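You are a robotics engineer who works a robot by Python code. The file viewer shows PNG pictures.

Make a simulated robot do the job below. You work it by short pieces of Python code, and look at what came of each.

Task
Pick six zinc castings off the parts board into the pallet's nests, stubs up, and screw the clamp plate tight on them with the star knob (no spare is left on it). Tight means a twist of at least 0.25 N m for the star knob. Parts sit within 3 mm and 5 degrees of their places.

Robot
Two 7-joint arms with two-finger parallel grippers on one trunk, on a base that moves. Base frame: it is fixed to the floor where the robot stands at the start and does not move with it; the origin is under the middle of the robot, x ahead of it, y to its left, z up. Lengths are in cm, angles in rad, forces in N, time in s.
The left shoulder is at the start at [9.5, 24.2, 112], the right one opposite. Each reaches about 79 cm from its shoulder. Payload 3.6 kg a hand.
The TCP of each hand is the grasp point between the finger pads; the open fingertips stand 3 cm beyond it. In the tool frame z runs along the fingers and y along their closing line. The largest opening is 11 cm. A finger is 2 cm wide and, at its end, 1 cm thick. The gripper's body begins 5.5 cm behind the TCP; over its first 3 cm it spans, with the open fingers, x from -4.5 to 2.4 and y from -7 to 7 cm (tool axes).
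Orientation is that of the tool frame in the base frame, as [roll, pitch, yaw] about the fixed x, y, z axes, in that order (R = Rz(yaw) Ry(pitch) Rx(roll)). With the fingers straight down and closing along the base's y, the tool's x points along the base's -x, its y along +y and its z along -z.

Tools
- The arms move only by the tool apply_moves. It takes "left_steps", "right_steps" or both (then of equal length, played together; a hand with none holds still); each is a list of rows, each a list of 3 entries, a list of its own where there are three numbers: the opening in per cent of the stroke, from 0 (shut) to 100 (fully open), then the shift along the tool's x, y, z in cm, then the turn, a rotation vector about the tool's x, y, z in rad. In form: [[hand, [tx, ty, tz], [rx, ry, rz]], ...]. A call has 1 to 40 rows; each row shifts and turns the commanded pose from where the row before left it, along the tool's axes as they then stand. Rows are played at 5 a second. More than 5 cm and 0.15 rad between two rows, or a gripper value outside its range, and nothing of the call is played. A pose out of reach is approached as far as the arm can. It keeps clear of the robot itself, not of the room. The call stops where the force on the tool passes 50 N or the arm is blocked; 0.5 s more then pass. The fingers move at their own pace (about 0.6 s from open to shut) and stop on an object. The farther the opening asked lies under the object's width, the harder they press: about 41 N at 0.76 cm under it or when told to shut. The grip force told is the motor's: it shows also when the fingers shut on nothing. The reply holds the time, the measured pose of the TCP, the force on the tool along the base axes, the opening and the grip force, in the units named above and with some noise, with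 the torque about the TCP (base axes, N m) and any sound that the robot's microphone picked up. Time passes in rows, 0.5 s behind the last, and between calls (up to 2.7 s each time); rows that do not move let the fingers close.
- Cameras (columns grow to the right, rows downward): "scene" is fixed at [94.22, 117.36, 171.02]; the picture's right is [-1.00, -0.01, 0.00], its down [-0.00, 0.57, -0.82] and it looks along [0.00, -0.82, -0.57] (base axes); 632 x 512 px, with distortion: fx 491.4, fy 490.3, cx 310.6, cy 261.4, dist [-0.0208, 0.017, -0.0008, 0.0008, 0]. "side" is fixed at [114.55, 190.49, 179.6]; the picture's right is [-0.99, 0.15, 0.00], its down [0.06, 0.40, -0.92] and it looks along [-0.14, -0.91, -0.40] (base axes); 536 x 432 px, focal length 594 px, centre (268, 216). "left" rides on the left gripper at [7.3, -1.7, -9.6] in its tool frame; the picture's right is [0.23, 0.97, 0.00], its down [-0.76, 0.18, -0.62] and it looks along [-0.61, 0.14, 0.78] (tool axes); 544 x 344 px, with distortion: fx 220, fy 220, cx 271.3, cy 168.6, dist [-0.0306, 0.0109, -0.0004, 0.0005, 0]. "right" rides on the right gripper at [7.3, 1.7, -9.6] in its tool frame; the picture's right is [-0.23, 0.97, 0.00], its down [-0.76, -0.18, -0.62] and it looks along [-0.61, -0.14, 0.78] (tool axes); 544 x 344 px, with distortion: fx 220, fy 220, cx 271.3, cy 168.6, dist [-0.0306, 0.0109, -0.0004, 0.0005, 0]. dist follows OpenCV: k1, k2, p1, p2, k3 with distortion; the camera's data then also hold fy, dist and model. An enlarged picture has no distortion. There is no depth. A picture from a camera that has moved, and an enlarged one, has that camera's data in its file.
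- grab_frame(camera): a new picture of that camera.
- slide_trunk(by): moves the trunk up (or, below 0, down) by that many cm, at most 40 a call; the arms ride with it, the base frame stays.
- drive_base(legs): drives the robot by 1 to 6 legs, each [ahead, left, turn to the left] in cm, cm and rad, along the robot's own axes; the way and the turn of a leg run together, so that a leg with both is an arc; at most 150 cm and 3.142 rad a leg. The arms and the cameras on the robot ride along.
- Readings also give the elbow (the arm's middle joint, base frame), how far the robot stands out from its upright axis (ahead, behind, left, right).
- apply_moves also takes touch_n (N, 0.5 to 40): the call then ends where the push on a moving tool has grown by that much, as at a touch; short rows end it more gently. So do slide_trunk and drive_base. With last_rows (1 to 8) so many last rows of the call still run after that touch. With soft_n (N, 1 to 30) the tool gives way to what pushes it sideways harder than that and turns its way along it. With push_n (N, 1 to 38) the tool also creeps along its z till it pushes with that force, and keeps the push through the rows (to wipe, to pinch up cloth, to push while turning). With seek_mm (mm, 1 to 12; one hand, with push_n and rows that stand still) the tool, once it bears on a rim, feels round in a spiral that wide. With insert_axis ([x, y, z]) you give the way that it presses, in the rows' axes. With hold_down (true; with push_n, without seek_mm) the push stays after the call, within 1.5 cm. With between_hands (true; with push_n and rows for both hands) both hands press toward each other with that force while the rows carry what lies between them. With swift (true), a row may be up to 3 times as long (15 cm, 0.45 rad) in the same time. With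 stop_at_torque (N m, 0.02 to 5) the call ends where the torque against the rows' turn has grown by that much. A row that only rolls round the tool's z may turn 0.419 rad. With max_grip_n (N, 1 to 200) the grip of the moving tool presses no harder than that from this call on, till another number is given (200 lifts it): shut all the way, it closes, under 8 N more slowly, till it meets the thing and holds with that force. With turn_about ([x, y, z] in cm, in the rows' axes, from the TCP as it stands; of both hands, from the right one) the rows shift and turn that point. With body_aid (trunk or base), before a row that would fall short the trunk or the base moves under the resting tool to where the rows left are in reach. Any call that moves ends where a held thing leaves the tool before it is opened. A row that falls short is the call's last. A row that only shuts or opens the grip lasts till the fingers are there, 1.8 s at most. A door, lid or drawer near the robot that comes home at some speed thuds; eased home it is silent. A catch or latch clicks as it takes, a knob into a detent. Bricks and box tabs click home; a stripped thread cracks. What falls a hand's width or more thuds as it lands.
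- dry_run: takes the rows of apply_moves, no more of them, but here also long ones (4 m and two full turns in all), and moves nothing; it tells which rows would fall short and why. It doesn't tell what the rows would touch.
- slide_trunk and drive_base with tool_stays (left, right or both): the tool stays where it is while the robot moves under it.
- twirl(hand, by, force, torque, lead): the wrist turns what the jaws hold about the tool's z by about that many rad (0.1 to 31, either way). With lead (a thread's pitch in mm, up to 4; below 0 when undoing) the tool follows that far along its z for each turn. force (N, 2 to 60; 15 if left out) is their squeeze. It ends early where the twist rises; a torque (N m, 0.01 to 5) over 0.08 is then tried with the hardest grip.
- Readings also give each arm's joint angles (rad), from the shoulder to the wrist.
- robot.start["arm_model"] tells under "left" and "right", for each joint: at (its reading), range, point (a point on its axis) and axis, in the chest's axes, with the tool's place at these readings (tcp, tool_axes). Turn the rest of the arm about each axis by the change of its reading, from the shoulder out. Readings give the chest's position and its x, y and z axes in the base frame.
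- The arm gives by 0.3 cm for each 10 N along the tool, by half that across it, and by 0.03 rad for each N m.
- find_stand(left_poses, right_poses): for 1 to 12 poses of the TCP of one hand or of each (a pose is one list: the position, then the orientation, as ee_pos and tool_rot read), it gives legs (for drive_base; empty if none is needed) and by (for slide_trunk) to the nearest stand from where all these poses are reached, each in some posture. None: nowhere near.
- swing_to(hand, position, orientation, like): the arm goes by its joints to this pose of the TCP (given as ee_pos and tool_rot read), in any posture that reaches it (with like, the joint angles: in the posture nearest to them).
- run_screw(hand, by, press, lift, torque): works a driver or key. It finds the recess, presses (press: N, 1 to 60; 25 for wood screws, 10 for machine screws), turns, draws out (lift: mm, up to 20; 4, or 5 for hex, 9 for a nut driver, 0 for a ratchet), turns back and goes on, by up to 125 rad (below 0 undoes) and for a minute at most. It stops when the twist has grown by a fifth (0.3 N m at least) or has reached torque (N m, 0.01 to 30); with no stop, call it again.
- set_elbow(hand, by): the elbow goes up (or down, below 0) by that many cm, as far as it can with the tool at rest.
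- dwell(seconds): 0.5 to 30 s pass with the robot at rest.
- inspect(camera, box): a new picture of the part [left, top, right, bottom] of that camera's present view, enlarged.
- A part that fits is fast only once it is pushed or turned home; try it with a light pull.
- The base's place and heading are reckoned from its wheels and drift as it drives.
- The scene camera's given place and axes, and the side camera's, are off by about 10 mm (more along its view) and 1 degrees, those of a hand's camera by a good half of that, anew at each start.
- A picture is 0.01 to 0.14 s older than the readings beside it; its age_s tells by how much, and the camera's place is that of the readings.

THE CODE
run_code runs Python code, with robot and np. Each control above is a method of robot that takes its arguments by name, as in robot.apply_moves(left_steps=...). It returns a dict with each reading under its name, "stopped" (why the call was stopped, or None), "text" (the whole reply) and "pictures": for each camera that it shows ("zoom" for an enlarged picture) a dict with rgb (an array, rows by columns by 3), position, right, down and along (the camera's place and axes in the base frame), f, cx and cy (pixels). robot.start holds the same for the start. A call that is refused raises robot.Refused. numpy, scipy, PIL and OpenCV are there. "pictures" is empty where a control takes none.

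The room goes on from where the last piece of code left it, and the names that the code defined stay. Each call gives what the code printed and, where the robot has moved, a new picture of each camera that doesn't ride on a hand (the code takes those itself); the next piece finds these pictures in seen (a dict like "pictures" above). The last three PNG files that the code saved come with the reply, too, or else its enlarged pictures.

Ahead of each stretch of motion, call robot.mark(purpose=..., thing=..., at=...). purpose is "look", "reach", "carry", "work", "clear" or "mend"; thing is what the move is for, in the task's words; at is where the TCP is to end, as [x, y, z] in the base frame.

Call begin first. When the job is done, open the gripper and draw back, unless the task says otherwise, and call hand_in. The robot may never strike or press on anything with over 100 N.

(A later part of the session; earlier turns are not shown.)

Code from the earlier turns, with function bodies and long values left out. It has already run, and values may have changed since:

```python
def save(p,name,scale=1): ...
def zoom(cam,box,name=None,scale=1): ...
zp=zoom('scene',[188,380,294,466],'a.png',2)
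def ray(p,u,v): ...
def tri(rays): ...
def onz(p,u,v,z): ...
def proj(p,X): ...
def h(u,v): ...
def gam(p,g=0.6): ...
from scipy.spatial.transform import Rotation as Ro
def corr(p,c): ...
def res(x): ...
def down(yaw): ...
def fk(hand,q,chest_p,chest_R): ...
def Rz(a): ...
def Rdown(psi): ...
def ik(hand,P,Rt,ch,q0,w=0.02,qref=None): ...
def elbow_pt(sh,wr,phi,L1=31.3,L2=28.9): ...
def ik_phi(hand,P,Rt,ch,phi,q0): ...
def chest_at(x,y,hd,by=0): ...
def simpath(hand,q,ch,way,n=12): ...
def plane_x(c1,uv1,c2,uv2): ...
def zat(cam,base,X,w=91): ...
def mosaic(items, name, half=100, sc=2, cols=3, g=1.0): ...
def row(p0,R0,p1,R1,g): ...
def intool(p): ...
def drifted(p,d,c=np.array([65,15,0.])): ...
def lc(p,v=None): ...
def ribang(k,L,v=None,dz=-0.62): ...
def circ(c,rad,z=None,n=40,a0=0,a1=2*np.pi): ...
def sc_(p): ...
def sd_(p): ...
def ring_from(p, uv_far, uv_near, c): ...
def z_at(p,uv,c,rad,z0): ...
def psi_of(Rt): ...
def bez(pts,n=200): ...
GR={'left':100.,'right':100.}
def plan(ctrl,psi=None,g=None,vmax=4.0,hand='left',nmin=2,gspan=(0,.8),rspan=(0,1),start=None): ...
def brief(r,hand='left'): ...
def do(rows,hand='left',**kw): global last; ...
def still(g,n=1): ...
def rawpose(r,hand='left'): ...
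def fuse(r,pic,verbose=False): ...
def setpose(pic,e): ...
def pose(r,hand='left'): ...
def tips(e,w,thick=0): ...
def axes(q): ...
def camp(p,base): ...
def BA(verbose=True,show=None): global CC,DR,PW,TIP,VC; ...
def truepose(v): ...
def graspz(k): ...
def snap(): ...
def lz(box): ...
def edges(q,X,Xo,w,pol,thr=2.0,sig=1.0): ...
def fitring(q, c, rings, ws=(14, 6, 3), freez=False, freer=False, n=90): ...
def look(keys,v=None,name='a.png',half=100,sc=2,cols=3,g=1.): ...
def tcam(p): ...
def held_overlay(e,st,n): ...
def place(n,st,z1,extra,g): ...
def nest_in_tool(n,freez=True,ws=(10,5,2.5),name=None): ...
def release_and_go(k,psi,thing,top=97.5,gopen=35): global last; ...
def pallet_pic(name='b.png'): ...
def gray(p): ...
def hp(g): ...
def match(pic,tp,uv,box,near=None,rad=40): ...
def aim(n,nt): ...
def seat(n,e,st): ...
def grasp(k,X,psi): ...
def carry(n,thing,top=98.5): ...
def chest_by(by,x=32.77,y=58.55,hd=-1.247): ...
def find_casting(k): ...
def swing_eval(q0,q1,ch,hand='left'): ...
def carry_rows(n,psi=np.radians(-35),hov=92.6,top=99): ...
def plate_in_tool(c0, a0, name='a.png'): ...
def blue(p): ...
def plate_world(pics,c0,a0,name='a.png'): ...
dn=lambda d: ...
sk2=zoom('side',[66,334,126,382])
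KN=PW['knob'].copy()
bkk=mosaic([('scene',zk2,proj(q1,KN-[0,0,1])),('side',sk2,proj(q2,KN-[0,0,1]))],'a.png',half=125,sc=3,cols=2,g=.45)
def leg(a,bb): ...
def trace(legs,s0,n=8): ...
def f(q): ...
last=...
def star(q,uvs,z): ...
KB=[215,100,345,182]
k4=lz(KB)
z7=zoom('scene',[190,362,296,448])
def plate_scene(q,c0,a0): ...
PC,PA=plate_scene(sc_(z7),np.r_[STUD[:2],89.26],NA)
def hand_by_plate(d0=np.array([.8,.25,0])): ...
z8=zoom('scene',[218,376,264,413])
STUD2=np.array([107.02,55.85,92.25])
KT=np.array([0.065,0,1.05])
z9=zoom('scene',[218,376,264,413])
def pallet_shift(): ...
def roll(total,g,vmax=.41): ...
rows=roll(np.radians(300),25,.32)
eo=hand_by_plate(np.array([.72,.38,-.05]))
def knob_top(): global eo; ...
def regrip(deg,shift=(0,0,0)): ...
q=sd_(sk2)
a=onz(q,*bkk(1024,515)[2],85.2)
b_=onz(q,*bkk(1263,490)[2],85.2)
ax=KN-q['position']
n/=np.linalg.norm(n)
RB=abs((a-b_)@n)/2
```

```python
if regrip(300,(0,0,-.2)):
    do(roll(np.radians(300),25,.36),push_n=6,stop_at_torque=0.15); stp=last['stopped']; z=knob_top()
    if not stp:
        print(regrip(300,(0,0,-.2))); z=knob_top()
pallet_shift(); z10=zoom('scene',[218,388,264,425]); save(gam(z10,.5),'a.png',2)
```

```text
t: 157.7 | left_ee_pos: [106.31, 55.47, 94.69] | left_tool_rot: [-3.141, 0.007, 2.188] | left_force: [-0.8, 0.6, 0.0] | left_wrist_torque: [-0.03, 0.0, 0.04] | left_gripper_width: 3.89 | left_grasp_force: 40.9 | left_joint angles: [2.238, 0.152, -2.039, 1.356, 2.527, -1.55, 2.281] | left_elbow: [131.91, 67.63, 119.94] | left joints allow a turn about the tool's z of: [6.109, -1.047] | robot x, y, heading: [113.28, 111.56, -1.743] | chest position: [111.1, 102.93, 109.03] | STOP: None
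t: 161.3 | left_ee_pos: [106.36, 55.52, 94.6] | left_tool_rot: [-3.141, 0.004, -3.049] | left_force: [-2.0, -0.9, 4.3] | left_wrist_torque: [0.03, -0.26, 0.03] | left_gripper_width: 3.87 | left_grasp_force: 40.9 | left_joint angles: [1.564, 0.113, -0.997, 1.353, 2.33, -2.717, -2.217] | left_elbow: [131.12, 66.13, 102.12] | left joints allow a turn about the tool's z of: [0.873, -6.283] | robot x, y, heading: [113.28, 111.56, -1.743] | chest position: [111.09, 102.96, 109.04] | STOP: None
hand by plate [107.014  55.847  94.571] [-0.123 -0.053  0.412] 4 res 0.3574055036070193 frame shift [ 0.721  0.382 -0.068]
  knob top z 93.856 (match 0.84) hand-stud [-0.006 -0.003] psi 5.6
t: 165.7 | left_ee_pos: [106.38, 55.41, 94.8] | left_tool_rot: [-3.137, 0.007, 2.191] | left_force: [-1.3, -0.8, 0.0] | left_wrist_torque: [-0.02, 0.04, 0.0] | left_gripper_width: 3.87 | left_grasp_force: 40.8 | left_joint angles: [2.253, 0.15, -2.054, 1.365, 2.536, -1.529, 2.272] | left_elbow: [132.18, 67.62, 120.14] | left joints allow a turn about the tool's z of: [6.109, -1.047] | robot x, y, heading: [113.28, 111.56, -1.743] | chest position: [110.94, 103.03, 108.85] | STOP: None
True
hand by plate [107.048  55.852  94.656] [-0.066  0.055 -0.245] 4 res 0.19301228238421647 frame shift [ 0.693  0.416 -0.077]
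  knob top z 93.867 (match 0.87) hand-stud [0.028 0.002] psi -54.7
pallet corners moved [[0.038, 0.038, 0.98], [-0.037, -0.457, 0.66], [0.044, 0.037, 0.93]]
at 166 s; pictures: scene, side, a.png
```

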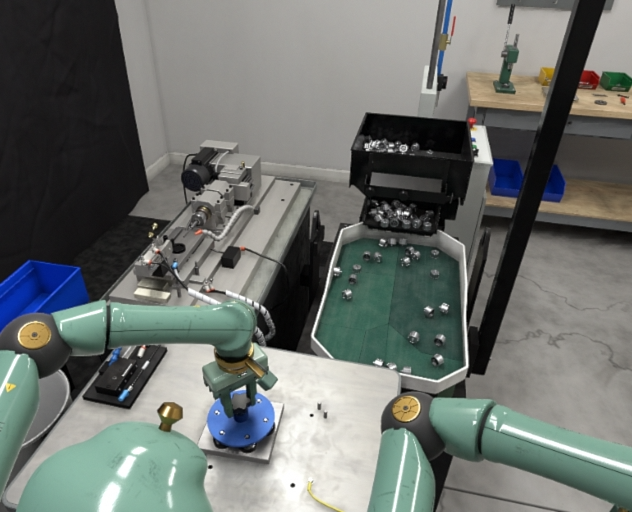

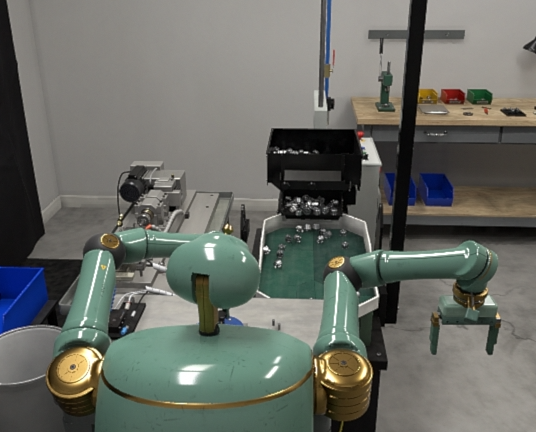

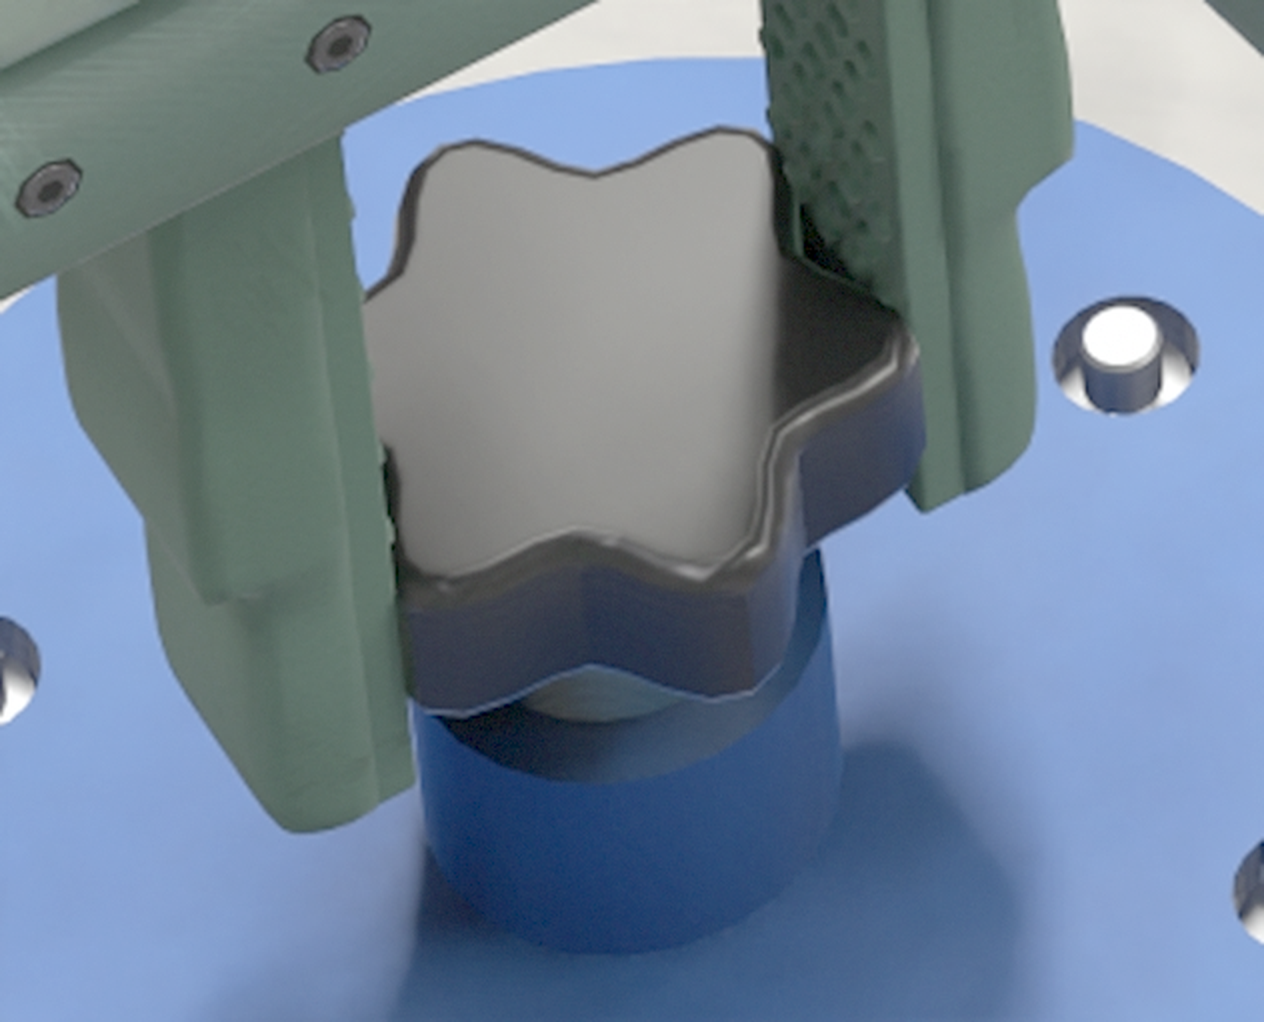

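```python
psi0=psi_of(last['est'][1])
do([[25,[0,0,0],[0,0,.2]]]*6+[[25,[0,0,0],[0,0,.115]]]*34,push_n=22,stop_at_torque=0.18)
z=knob_top(); print('turned',np.degrees((psi0-psi_of(last['est'][1]))%(2*np.pi)))
p=pallet_shift(); save(gam(p,.6),'a.png',1.5); plate_scene(sc_(p),PC,PA);
```

```text
t: 174.4 | left_ee_pos: [106.38, 55.54, 94.65] | left_tool_rot: [-3.141, 0.002, -2.455] | left_force: [-0.2, 1.2, 0.4] | left_wrist_torque: [0.09, -0.05, -0.13] | left_gripper_width: 3.87 | left_grasp_force: 40.8 | left_joint angles: [1.646, 0.161, -1.126, 1.356, 2.283, -2.499, -1.763] | left_elbow: [132.14, 65.48, 104.09] | left joints allow a turn about the tool's z of: [1.396, -5.585] | robot x, y, heading: [113.28, 111.57, -1.743] | chest position: [110.93, 103.07, 108.83] | stopped in row 37 (left hand): the torque grew by the amount asked; the commanded pose is now the measured one | STOP: stopped in row 37 (left hand): the torque grew by the amount asked; the commanded pose is now the measured one
hand by plate [107.04   55.845  94.543] [-0.04  -0.033 -0.129] 3 res 0.1410145578445281 frame shift [ 0.668  0.308 -0.077]
  knob top z 93.750 (match 0.85) hand-stud [ 0.02  -0.005] psi 39.2
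turned 266.159252723179
pallet corners moved [[0.038, 0.04, 0.98], [-0.035, -0.459, 0.65], [0.045, 0.039, 0.94]]
plate by scene [107.05   55.945] -9.893270327024675 5 0.01682644893782026
at 174 s; pictures: scene, side, a.png
```

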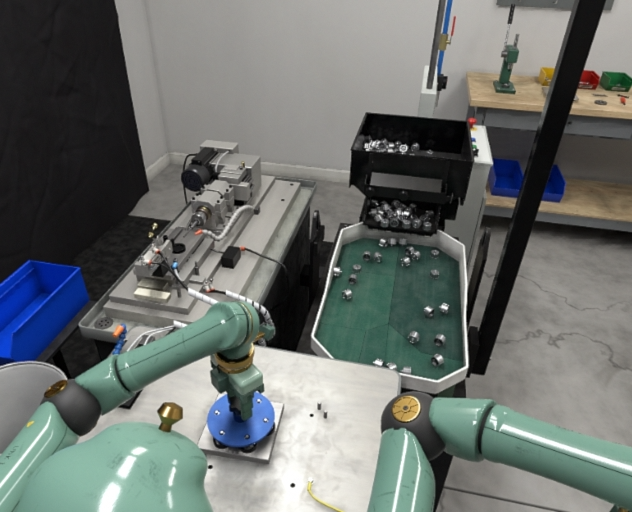

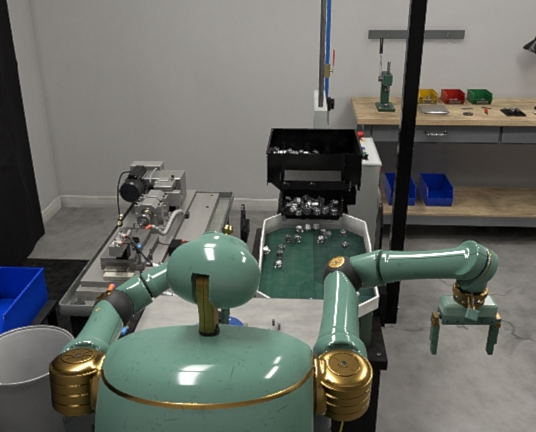

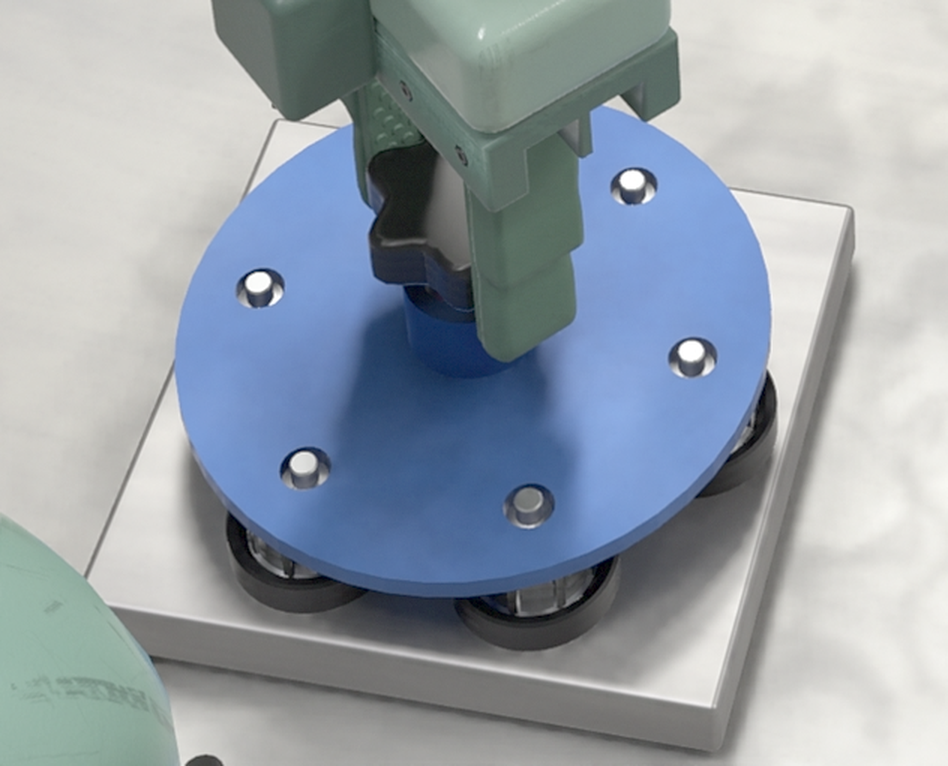

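```python
psi0=psi_of(last['est'][1])
do(still(25,2)+[[25,[0,0,0],[0,0,.025]]]*6+still(25,2),push_n=25,stop_at_torque=0.7)
z=knob_top(); print('turned',np.degrees(psi0-psi_of(last['est'][1])))
p=pallet_shift(); plate_scene(sc_(p),PC,PA); k6=lz(KB); save(gam(k6,.45),'b.png',1.5)
```

```text
t: 176.6 | left_ee_pos: [106.38, 55.54, 94.65] | left_tool_rot: [-3.137, -0.001, -2.586] | left_force: [2.9, 2.5, 23.7] | left_mean force: [1.59, 1.12, 25.55] | left_wrist_torque: [0.22, -0.21, 0.27] | left_gripper_width: 3.87 | left_grasp_force: 41.0 | left_joint angles: [1.628, 0.15, -1.101, 1.349, 2.279, -2.531, -1.88] | left_elbow: [131.75, 65.98, 103.63] | left joints allow a turn about the tool's z of: [1.222, -5.76] | robot x, y, heading: [113.28, 111.56, -1.743] | chest position: [111.15, 103.29, 108.88] | STOP: None
hand by plate [107.029  55.85   94.547] [-0.052 -0.046 -0.033] 3 res 0.195396068846037 frame shift [ 0.644  0.275 -0.039]
  knob top z 93.748 (match 0.72) hand-stud [ 0.009 -0.   ] psi 31.8
turned 7.518438103452723
pallet corners moved [[0.039, 0.04, 0.98], [0.036, 0.011, 0.75], [0.046, 0.038, 0.95]]
plate by scene [107.051  55.946] -9.929471157871001 5 0.017886544904484936
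at 177 s; pictures: scene, side, b.png
```

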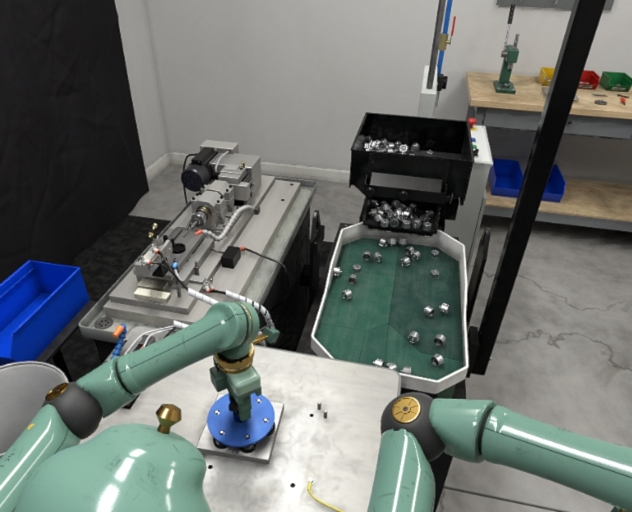

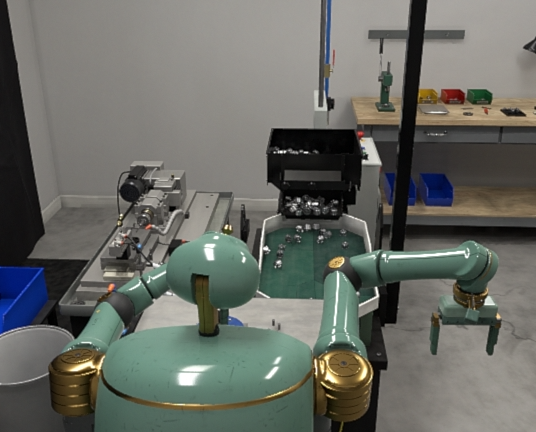

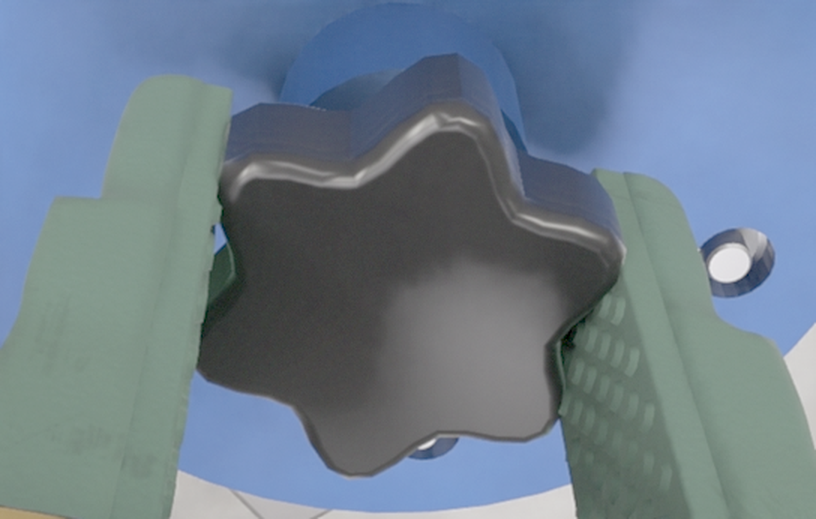

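```python
psi0=psi_of(last['est'][1])
do([[25,[0,0,0],[0,0,.055]]]*6+still(25,2),push_n=25,stop_at_torque=0.35)
z=knob_top(); print('turned',np.degrees(psi0-psi_of(last['est'][1])))
p=pallet_shift(); plate_scene(sc_(p),PC,PA); save(gam(p,.6),'a.png',1.5); k7=lz(KB); save(gam(k7,.45),'b.png',1.5)
```

```text
t: 179.2 | left_ee_pos: [106.38, 55.53, 94.63] | left_tool_rot: [-3.141, -0.002, -2.913] | left_force: [0.3, 1.7, 26.5] | left_mean force: [1.24, 2.46, 25.47] | left_wrist_torque: [0.55, -0.25, 0.19] | left_gripper_width: 3.87 | left_grasp_force: 41.1 | left_joint angles: [1.592, 0.133, -1.042, 1.349, 2.292, -2.616, -2.155] | left_elbow: [131.69, 66.12, 102.16] | left joints allow a turn about the tool's z of: [0.873, -6.109] | robot x, y, heading: [113.28, 111.56, -1.743] | chest position: [111.15, 103.33, 108.88] | STOP: None
hand by plate [107.034  55.845  94.533] [-0.086 -0.05   0.057] 4 res 0.25068612369978555 frame shift [ 0.631  0.279 -0.051]
  knob top z 93.752 (match 0.85) hand-stud [ 0.014 -0.005] psi 13.2
turned 18.698580973785365
pallet corners moved [[0.039, 0.039, 0.98], [0.037, 0.01, 0.77], [0.046, 0.038, 0.95]]
plate by scene [107.048  55.951] -10.055304307827242 5 0.01836082790508442
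at 179 s; pictures: scene, side, a.png, b.png
```

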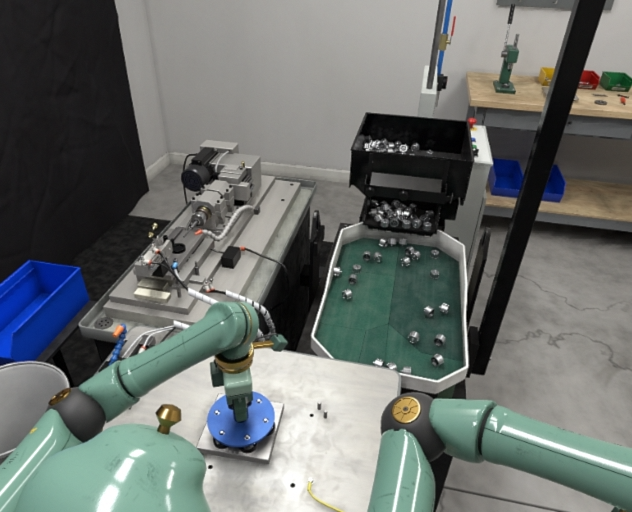

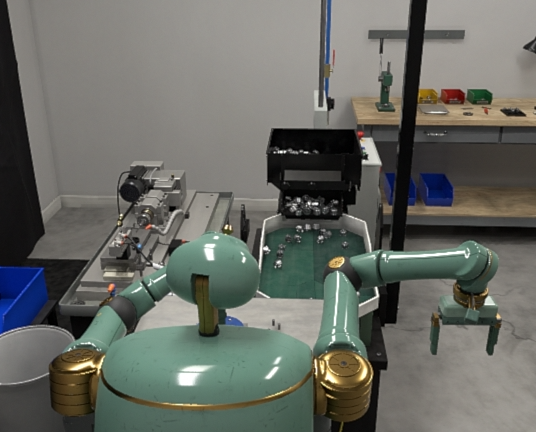

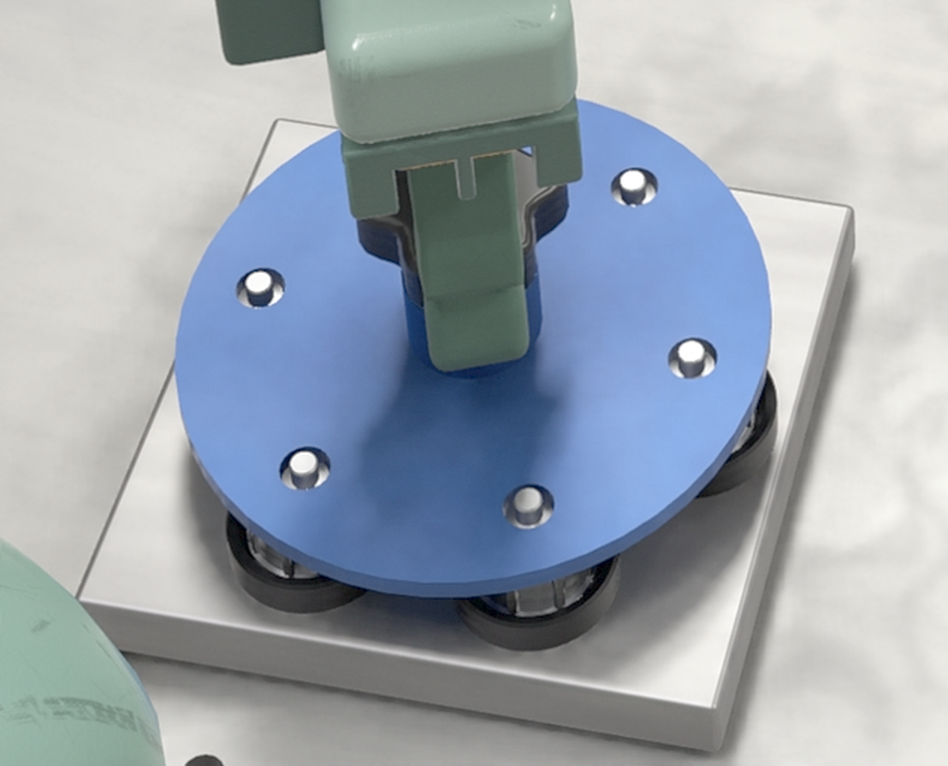

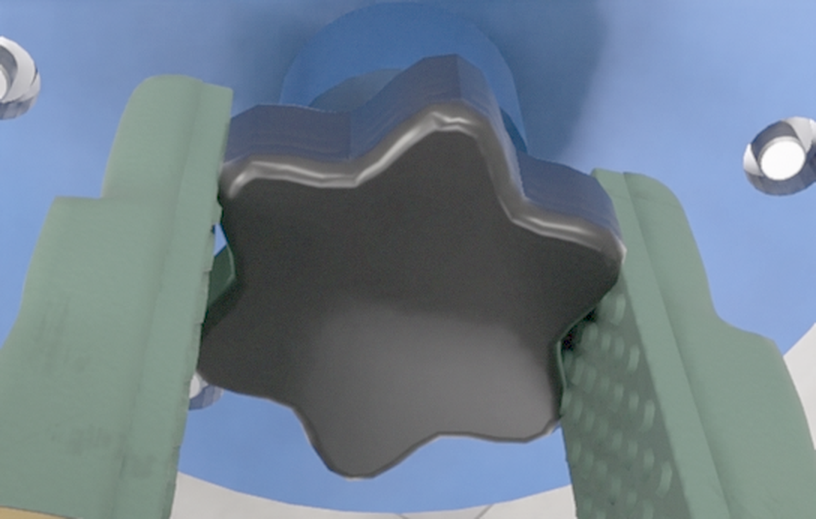

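```python
psi0=psi_of(last['est'][1])
do([[25,[0,0,0],[0,0,.04]]]*15,push_n=25,stop_at_torque=0.3); print(last.keys())
z=knob_top(); print('turned',np.degrees(psi0-psi_of(last['est'][1])))
p=pallet_shift(); plate_scene(sc_(p),PC,PA); save(gam(p,.6),'a.png',1.5); k8=lz(KB); save(gam(k8,.45),'b.png',1.5)
```

```text
t: 180.1 | left_ee_pos: [106.38, 55.53, 94.63] | left_tool_rot: [-3.14, -0.003, -2.935] | left_force: [0.6, 2.6, 0.2] | left_wrist_torque: [-0.27, 0.47, -0.41] | left_gripper_width: 3.87 | left_grasp_force: 41.7 | left_joint angles: [1.597, 0.138, -1.047, 1.361, 2.299, -2.615, -2.171] | left_elbow: [131.74, 65.75, 102.54] | left joints allow a turn about the tool's z of: [0.873, -6.109] | robot x, y, heading: [113.28, 111.56, -1.743] | chest position: [111.05, 102.97, 108.78] | stopped in row 2 (left hand): the torque grew by the amount asked; the commanded pose is now the measured one | STOP: stopped in row 2 (left hand): the torque grew by the amount asked; the commanded pose is now the measured one
dict_keys(['stopped', 'text', 't', 'left_ee_pos', 'left_tool_rot', 'left_force', 'left_wrist_torque', 'left_gripper_width', 'left_grasp_force', 'left_joint angles', 'left_elbow', 'right_ee_pos', 'right_tool_rot', 'right_force', 'right_wrist_torque', 'right_gripper_width', 'right_grasp_force', 'right_joint angles', 'right_elbow', "left joints allow a turn about the tool's z of", 'trunk travel left (down, up)', 'robot x, y, heading', 'stands out', 'chest position', 'chest axes', 'stopped in row 2 (left hand)', 'pictures'])
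hand by plate [107.033  55.846  94.531] [-0.093 -0.02  -0.057] 4 res 0.27031340007948035 frame shift [ 0.679  0.32  -0.068]
  knob top z 93.751 (match 0.84) hand-stud [ 0.013 -0.004] psi 11.7
turned 1.3353100777239488
pallet corners moved [[0.039, 0.039, 0.98], [-0.046, -0.467, 0.66], [0.046, 0.038, 0.96]]
plate by scene [107.048  55.952] -10.059350423307945 5 0.018669313673598253
at 180 s; pictures: scene, side, a.png, b.png
```

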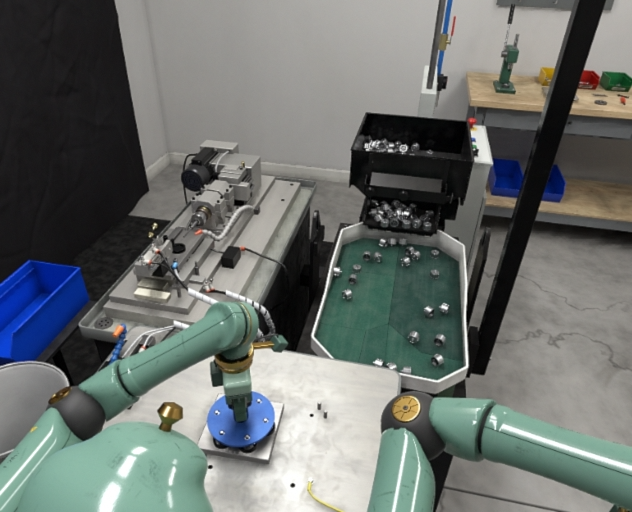

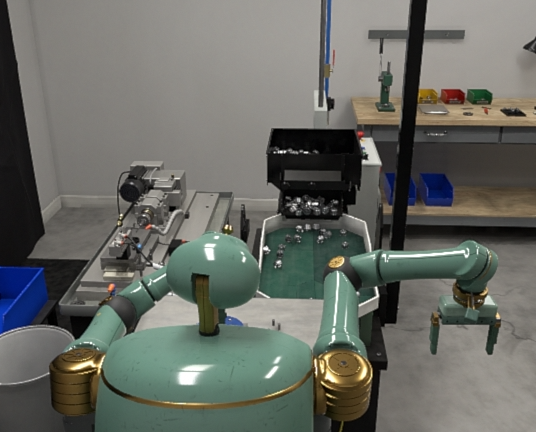

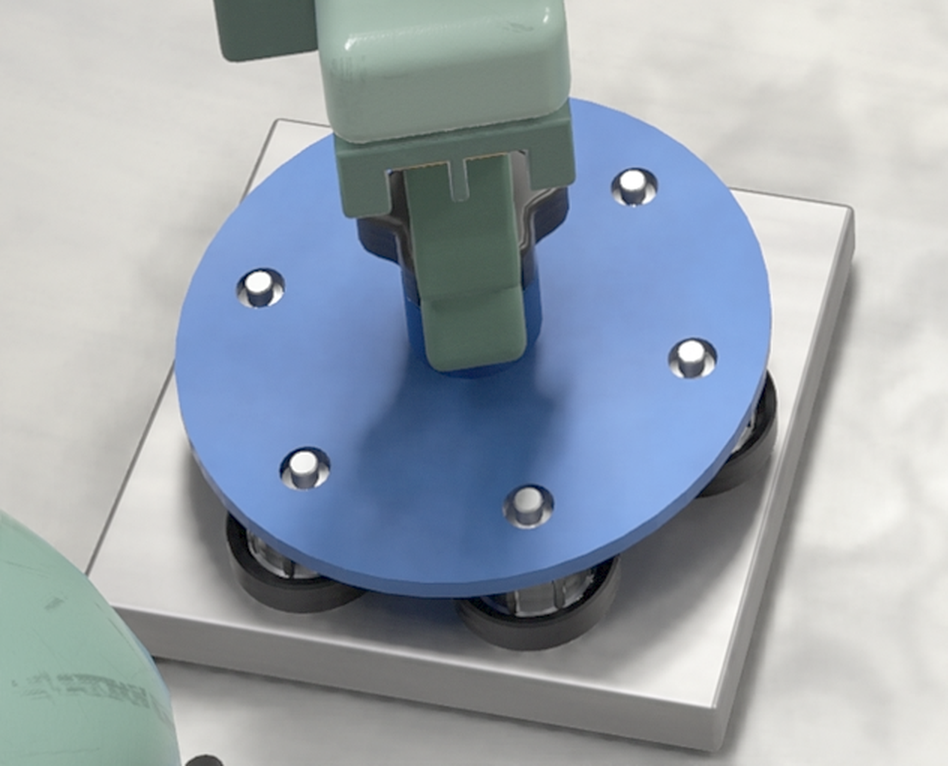

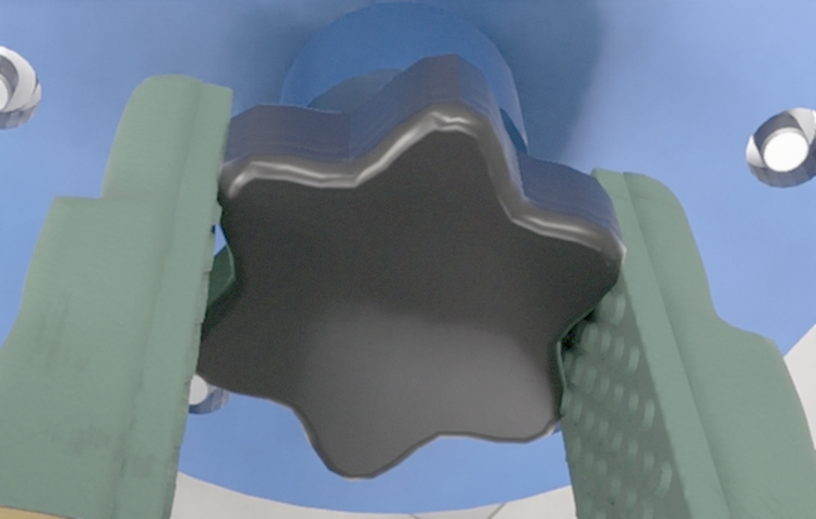

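```python
e=last['est']; p=e[0]; t=p+[14,-2,10]
robot.mark(purpose='clear',thing='star knob',at=t.tolist())
GR['left']=55
rows=still(55)+plan([p+[0,0,5],p+[2,0,10],t],g=100,psi=psi_of(e[1])+0.7,vmax=3.5,gspan=(.2,1),rspan=(.3,1),start=e)
d=robot.dry_run(left_steps=rows)['text']; print(d); assert 'every row' in d
do(rows); b=snap()
p=pallet_shift(); plate_scene(sc_(p),PC,PA); save(gam(p,.55),'a.png',2)
z11=zoom('scene',[218,388,264,425]); save(gam(z11,.5),'b.png',2)
save(zoom('scene',[300,220,480,400]),'c.png',1.5)
print('knob lobe expected at',(np.degrees(psi_of(eo[1])))%60)
```

```text
every row is in reach
t: 183.3 | left_ee_pos: [120.43, 53.56, 104.48] | left_tool_rot: [3.138, 0.002, -2.228] | left_force: [-0.1, 0.2, 0.2] | left_wrist_torque: [0.02, -0.06, 0.0] | left_gripper_width: 10.88 | left_grasp_force: 0.0 | left_joint angles: [2.037, 0.571, -1.41, 1.491, 2.621, -2.356, -1.787] | left_elbow: [144.74, 67.66, 114.53] | left joints allow a turn about the tool's z of: [1.571, -5.411] | robot x, y, heading: [113.28, 111.56, -1.743] | chest position: [111.05, 102.92, 108.79] | STOP: None
pallet corners moved [[0.039, 0.04, 0.98], [-0.053, -0.559, 0.67], [0.046, 0.037, 0.96]]
plate by scene [107.048  55.95 ] -10.039929925373077 5 0.017633185183925093
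knob lobe expected at 11.748366771057828
at 183 s; pictures: scene, side, a.png, b.png, c.png
```

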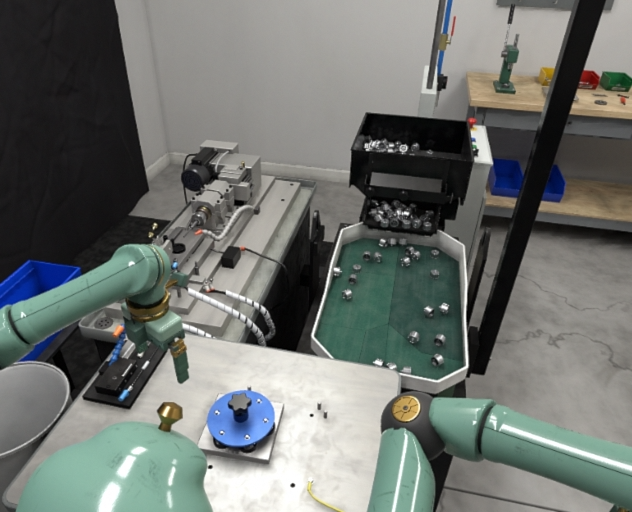

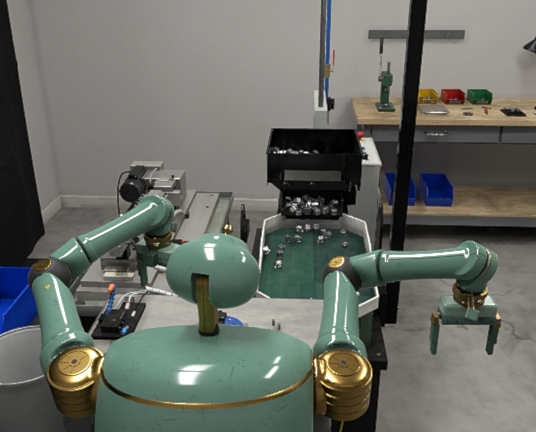

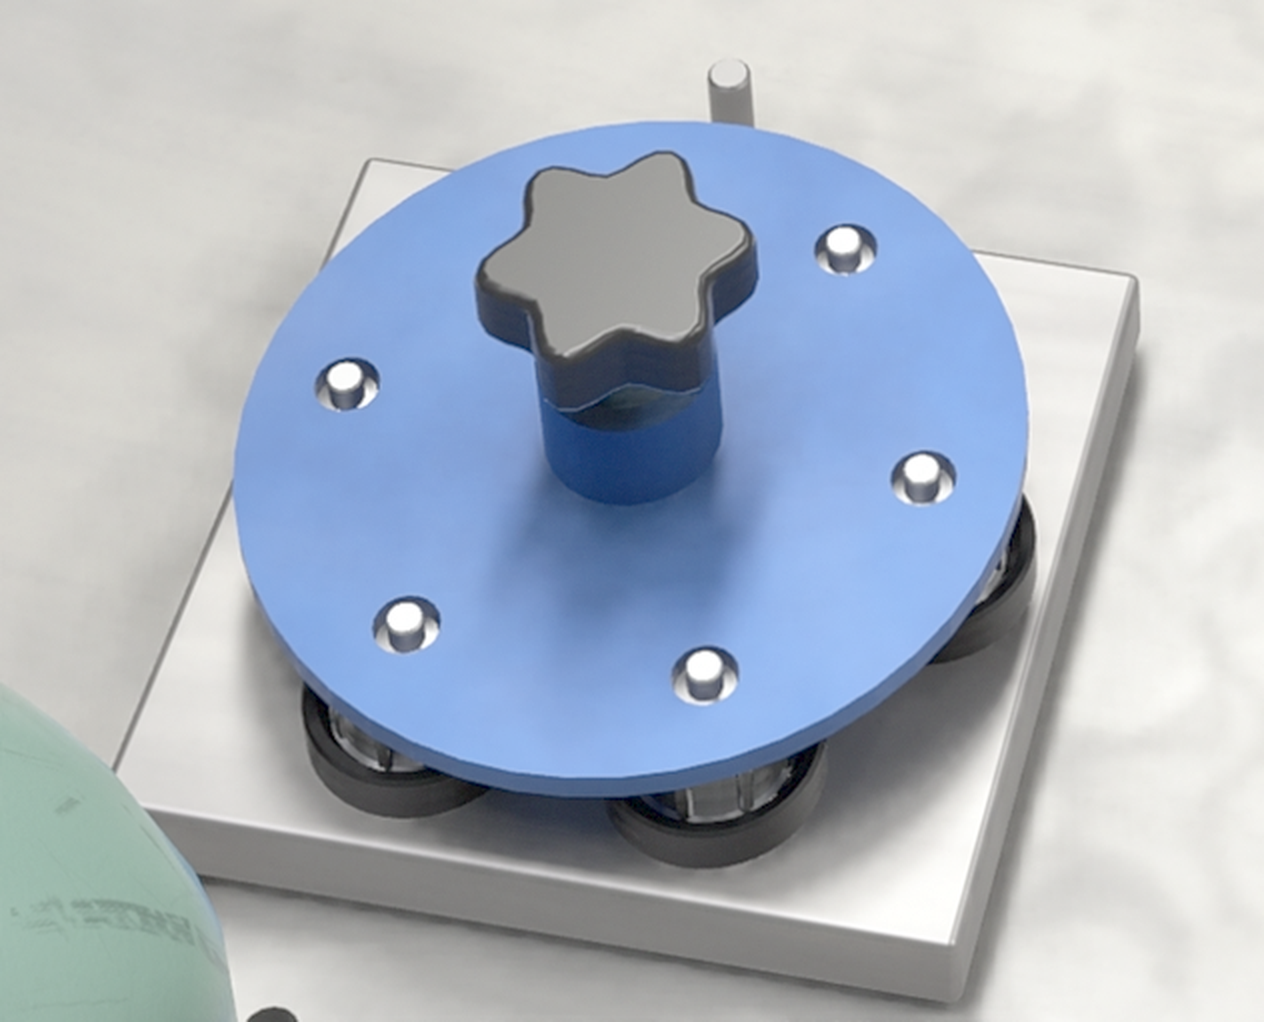

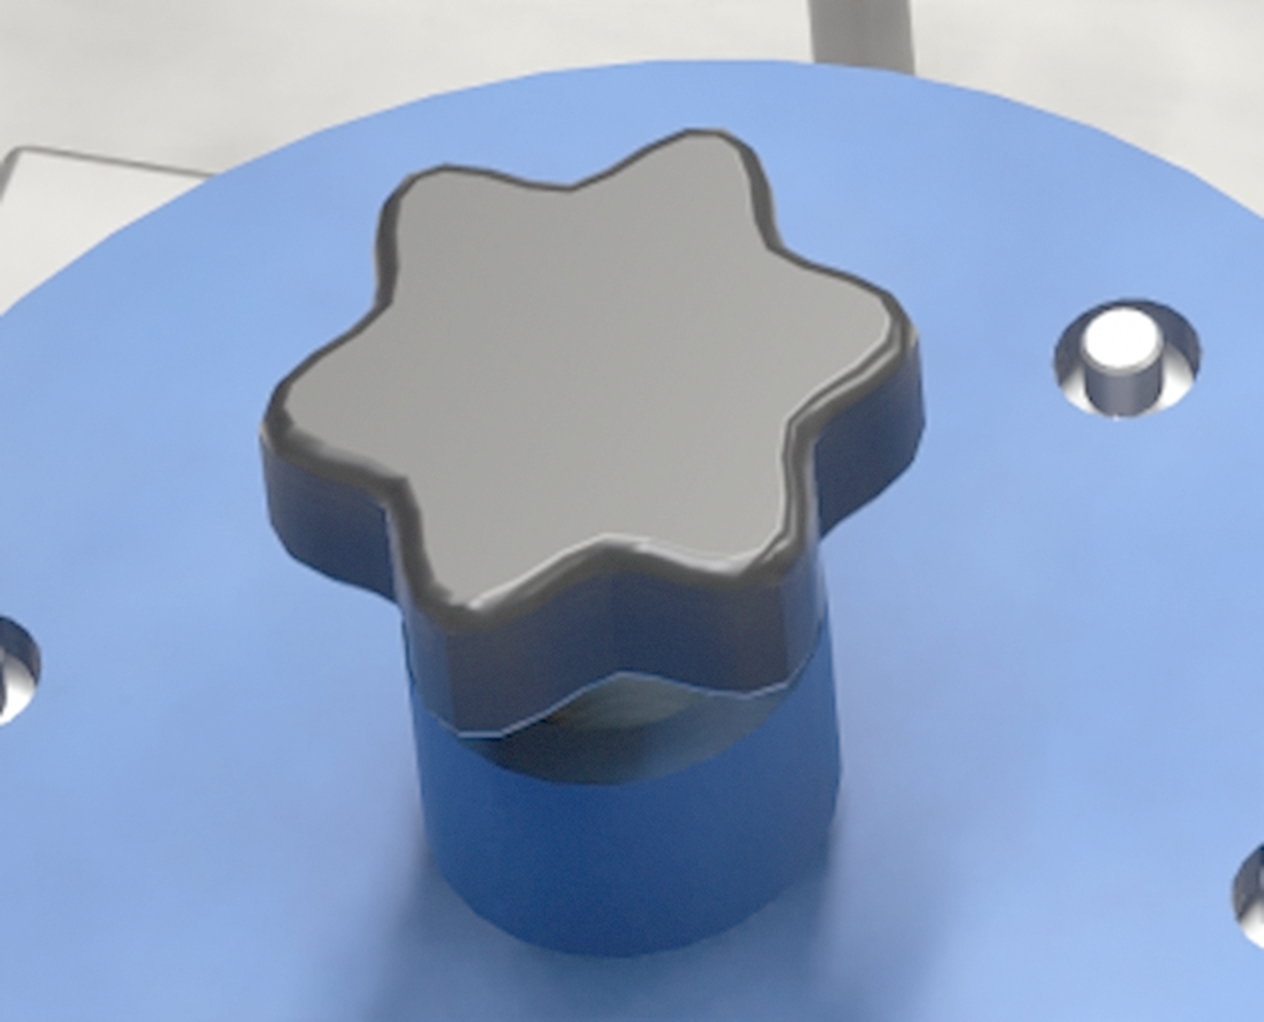

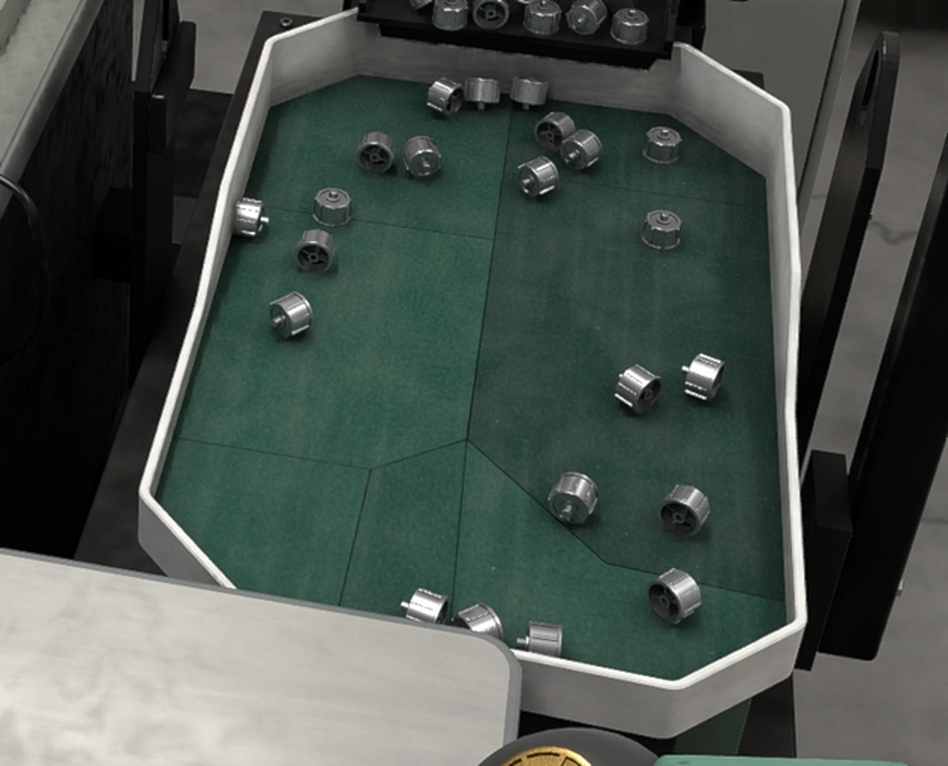

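```python
c,rr,an=star(sc_(z11),[(571,192),(768,250),(787,421),(604,534),(408,479),(392,304)],93.75); print(c,rr,'lobe angle',(an+30)%60)
```

```text
[107.058  55.892  93.75 ] [1.527 1.523 1.522 1.5   1.525 1.519] lobe angle 11.430459236986373
at 183 s; pictures: none, as the robot has not moved
```

Request:
hand_in()

```text
Handed in.
```

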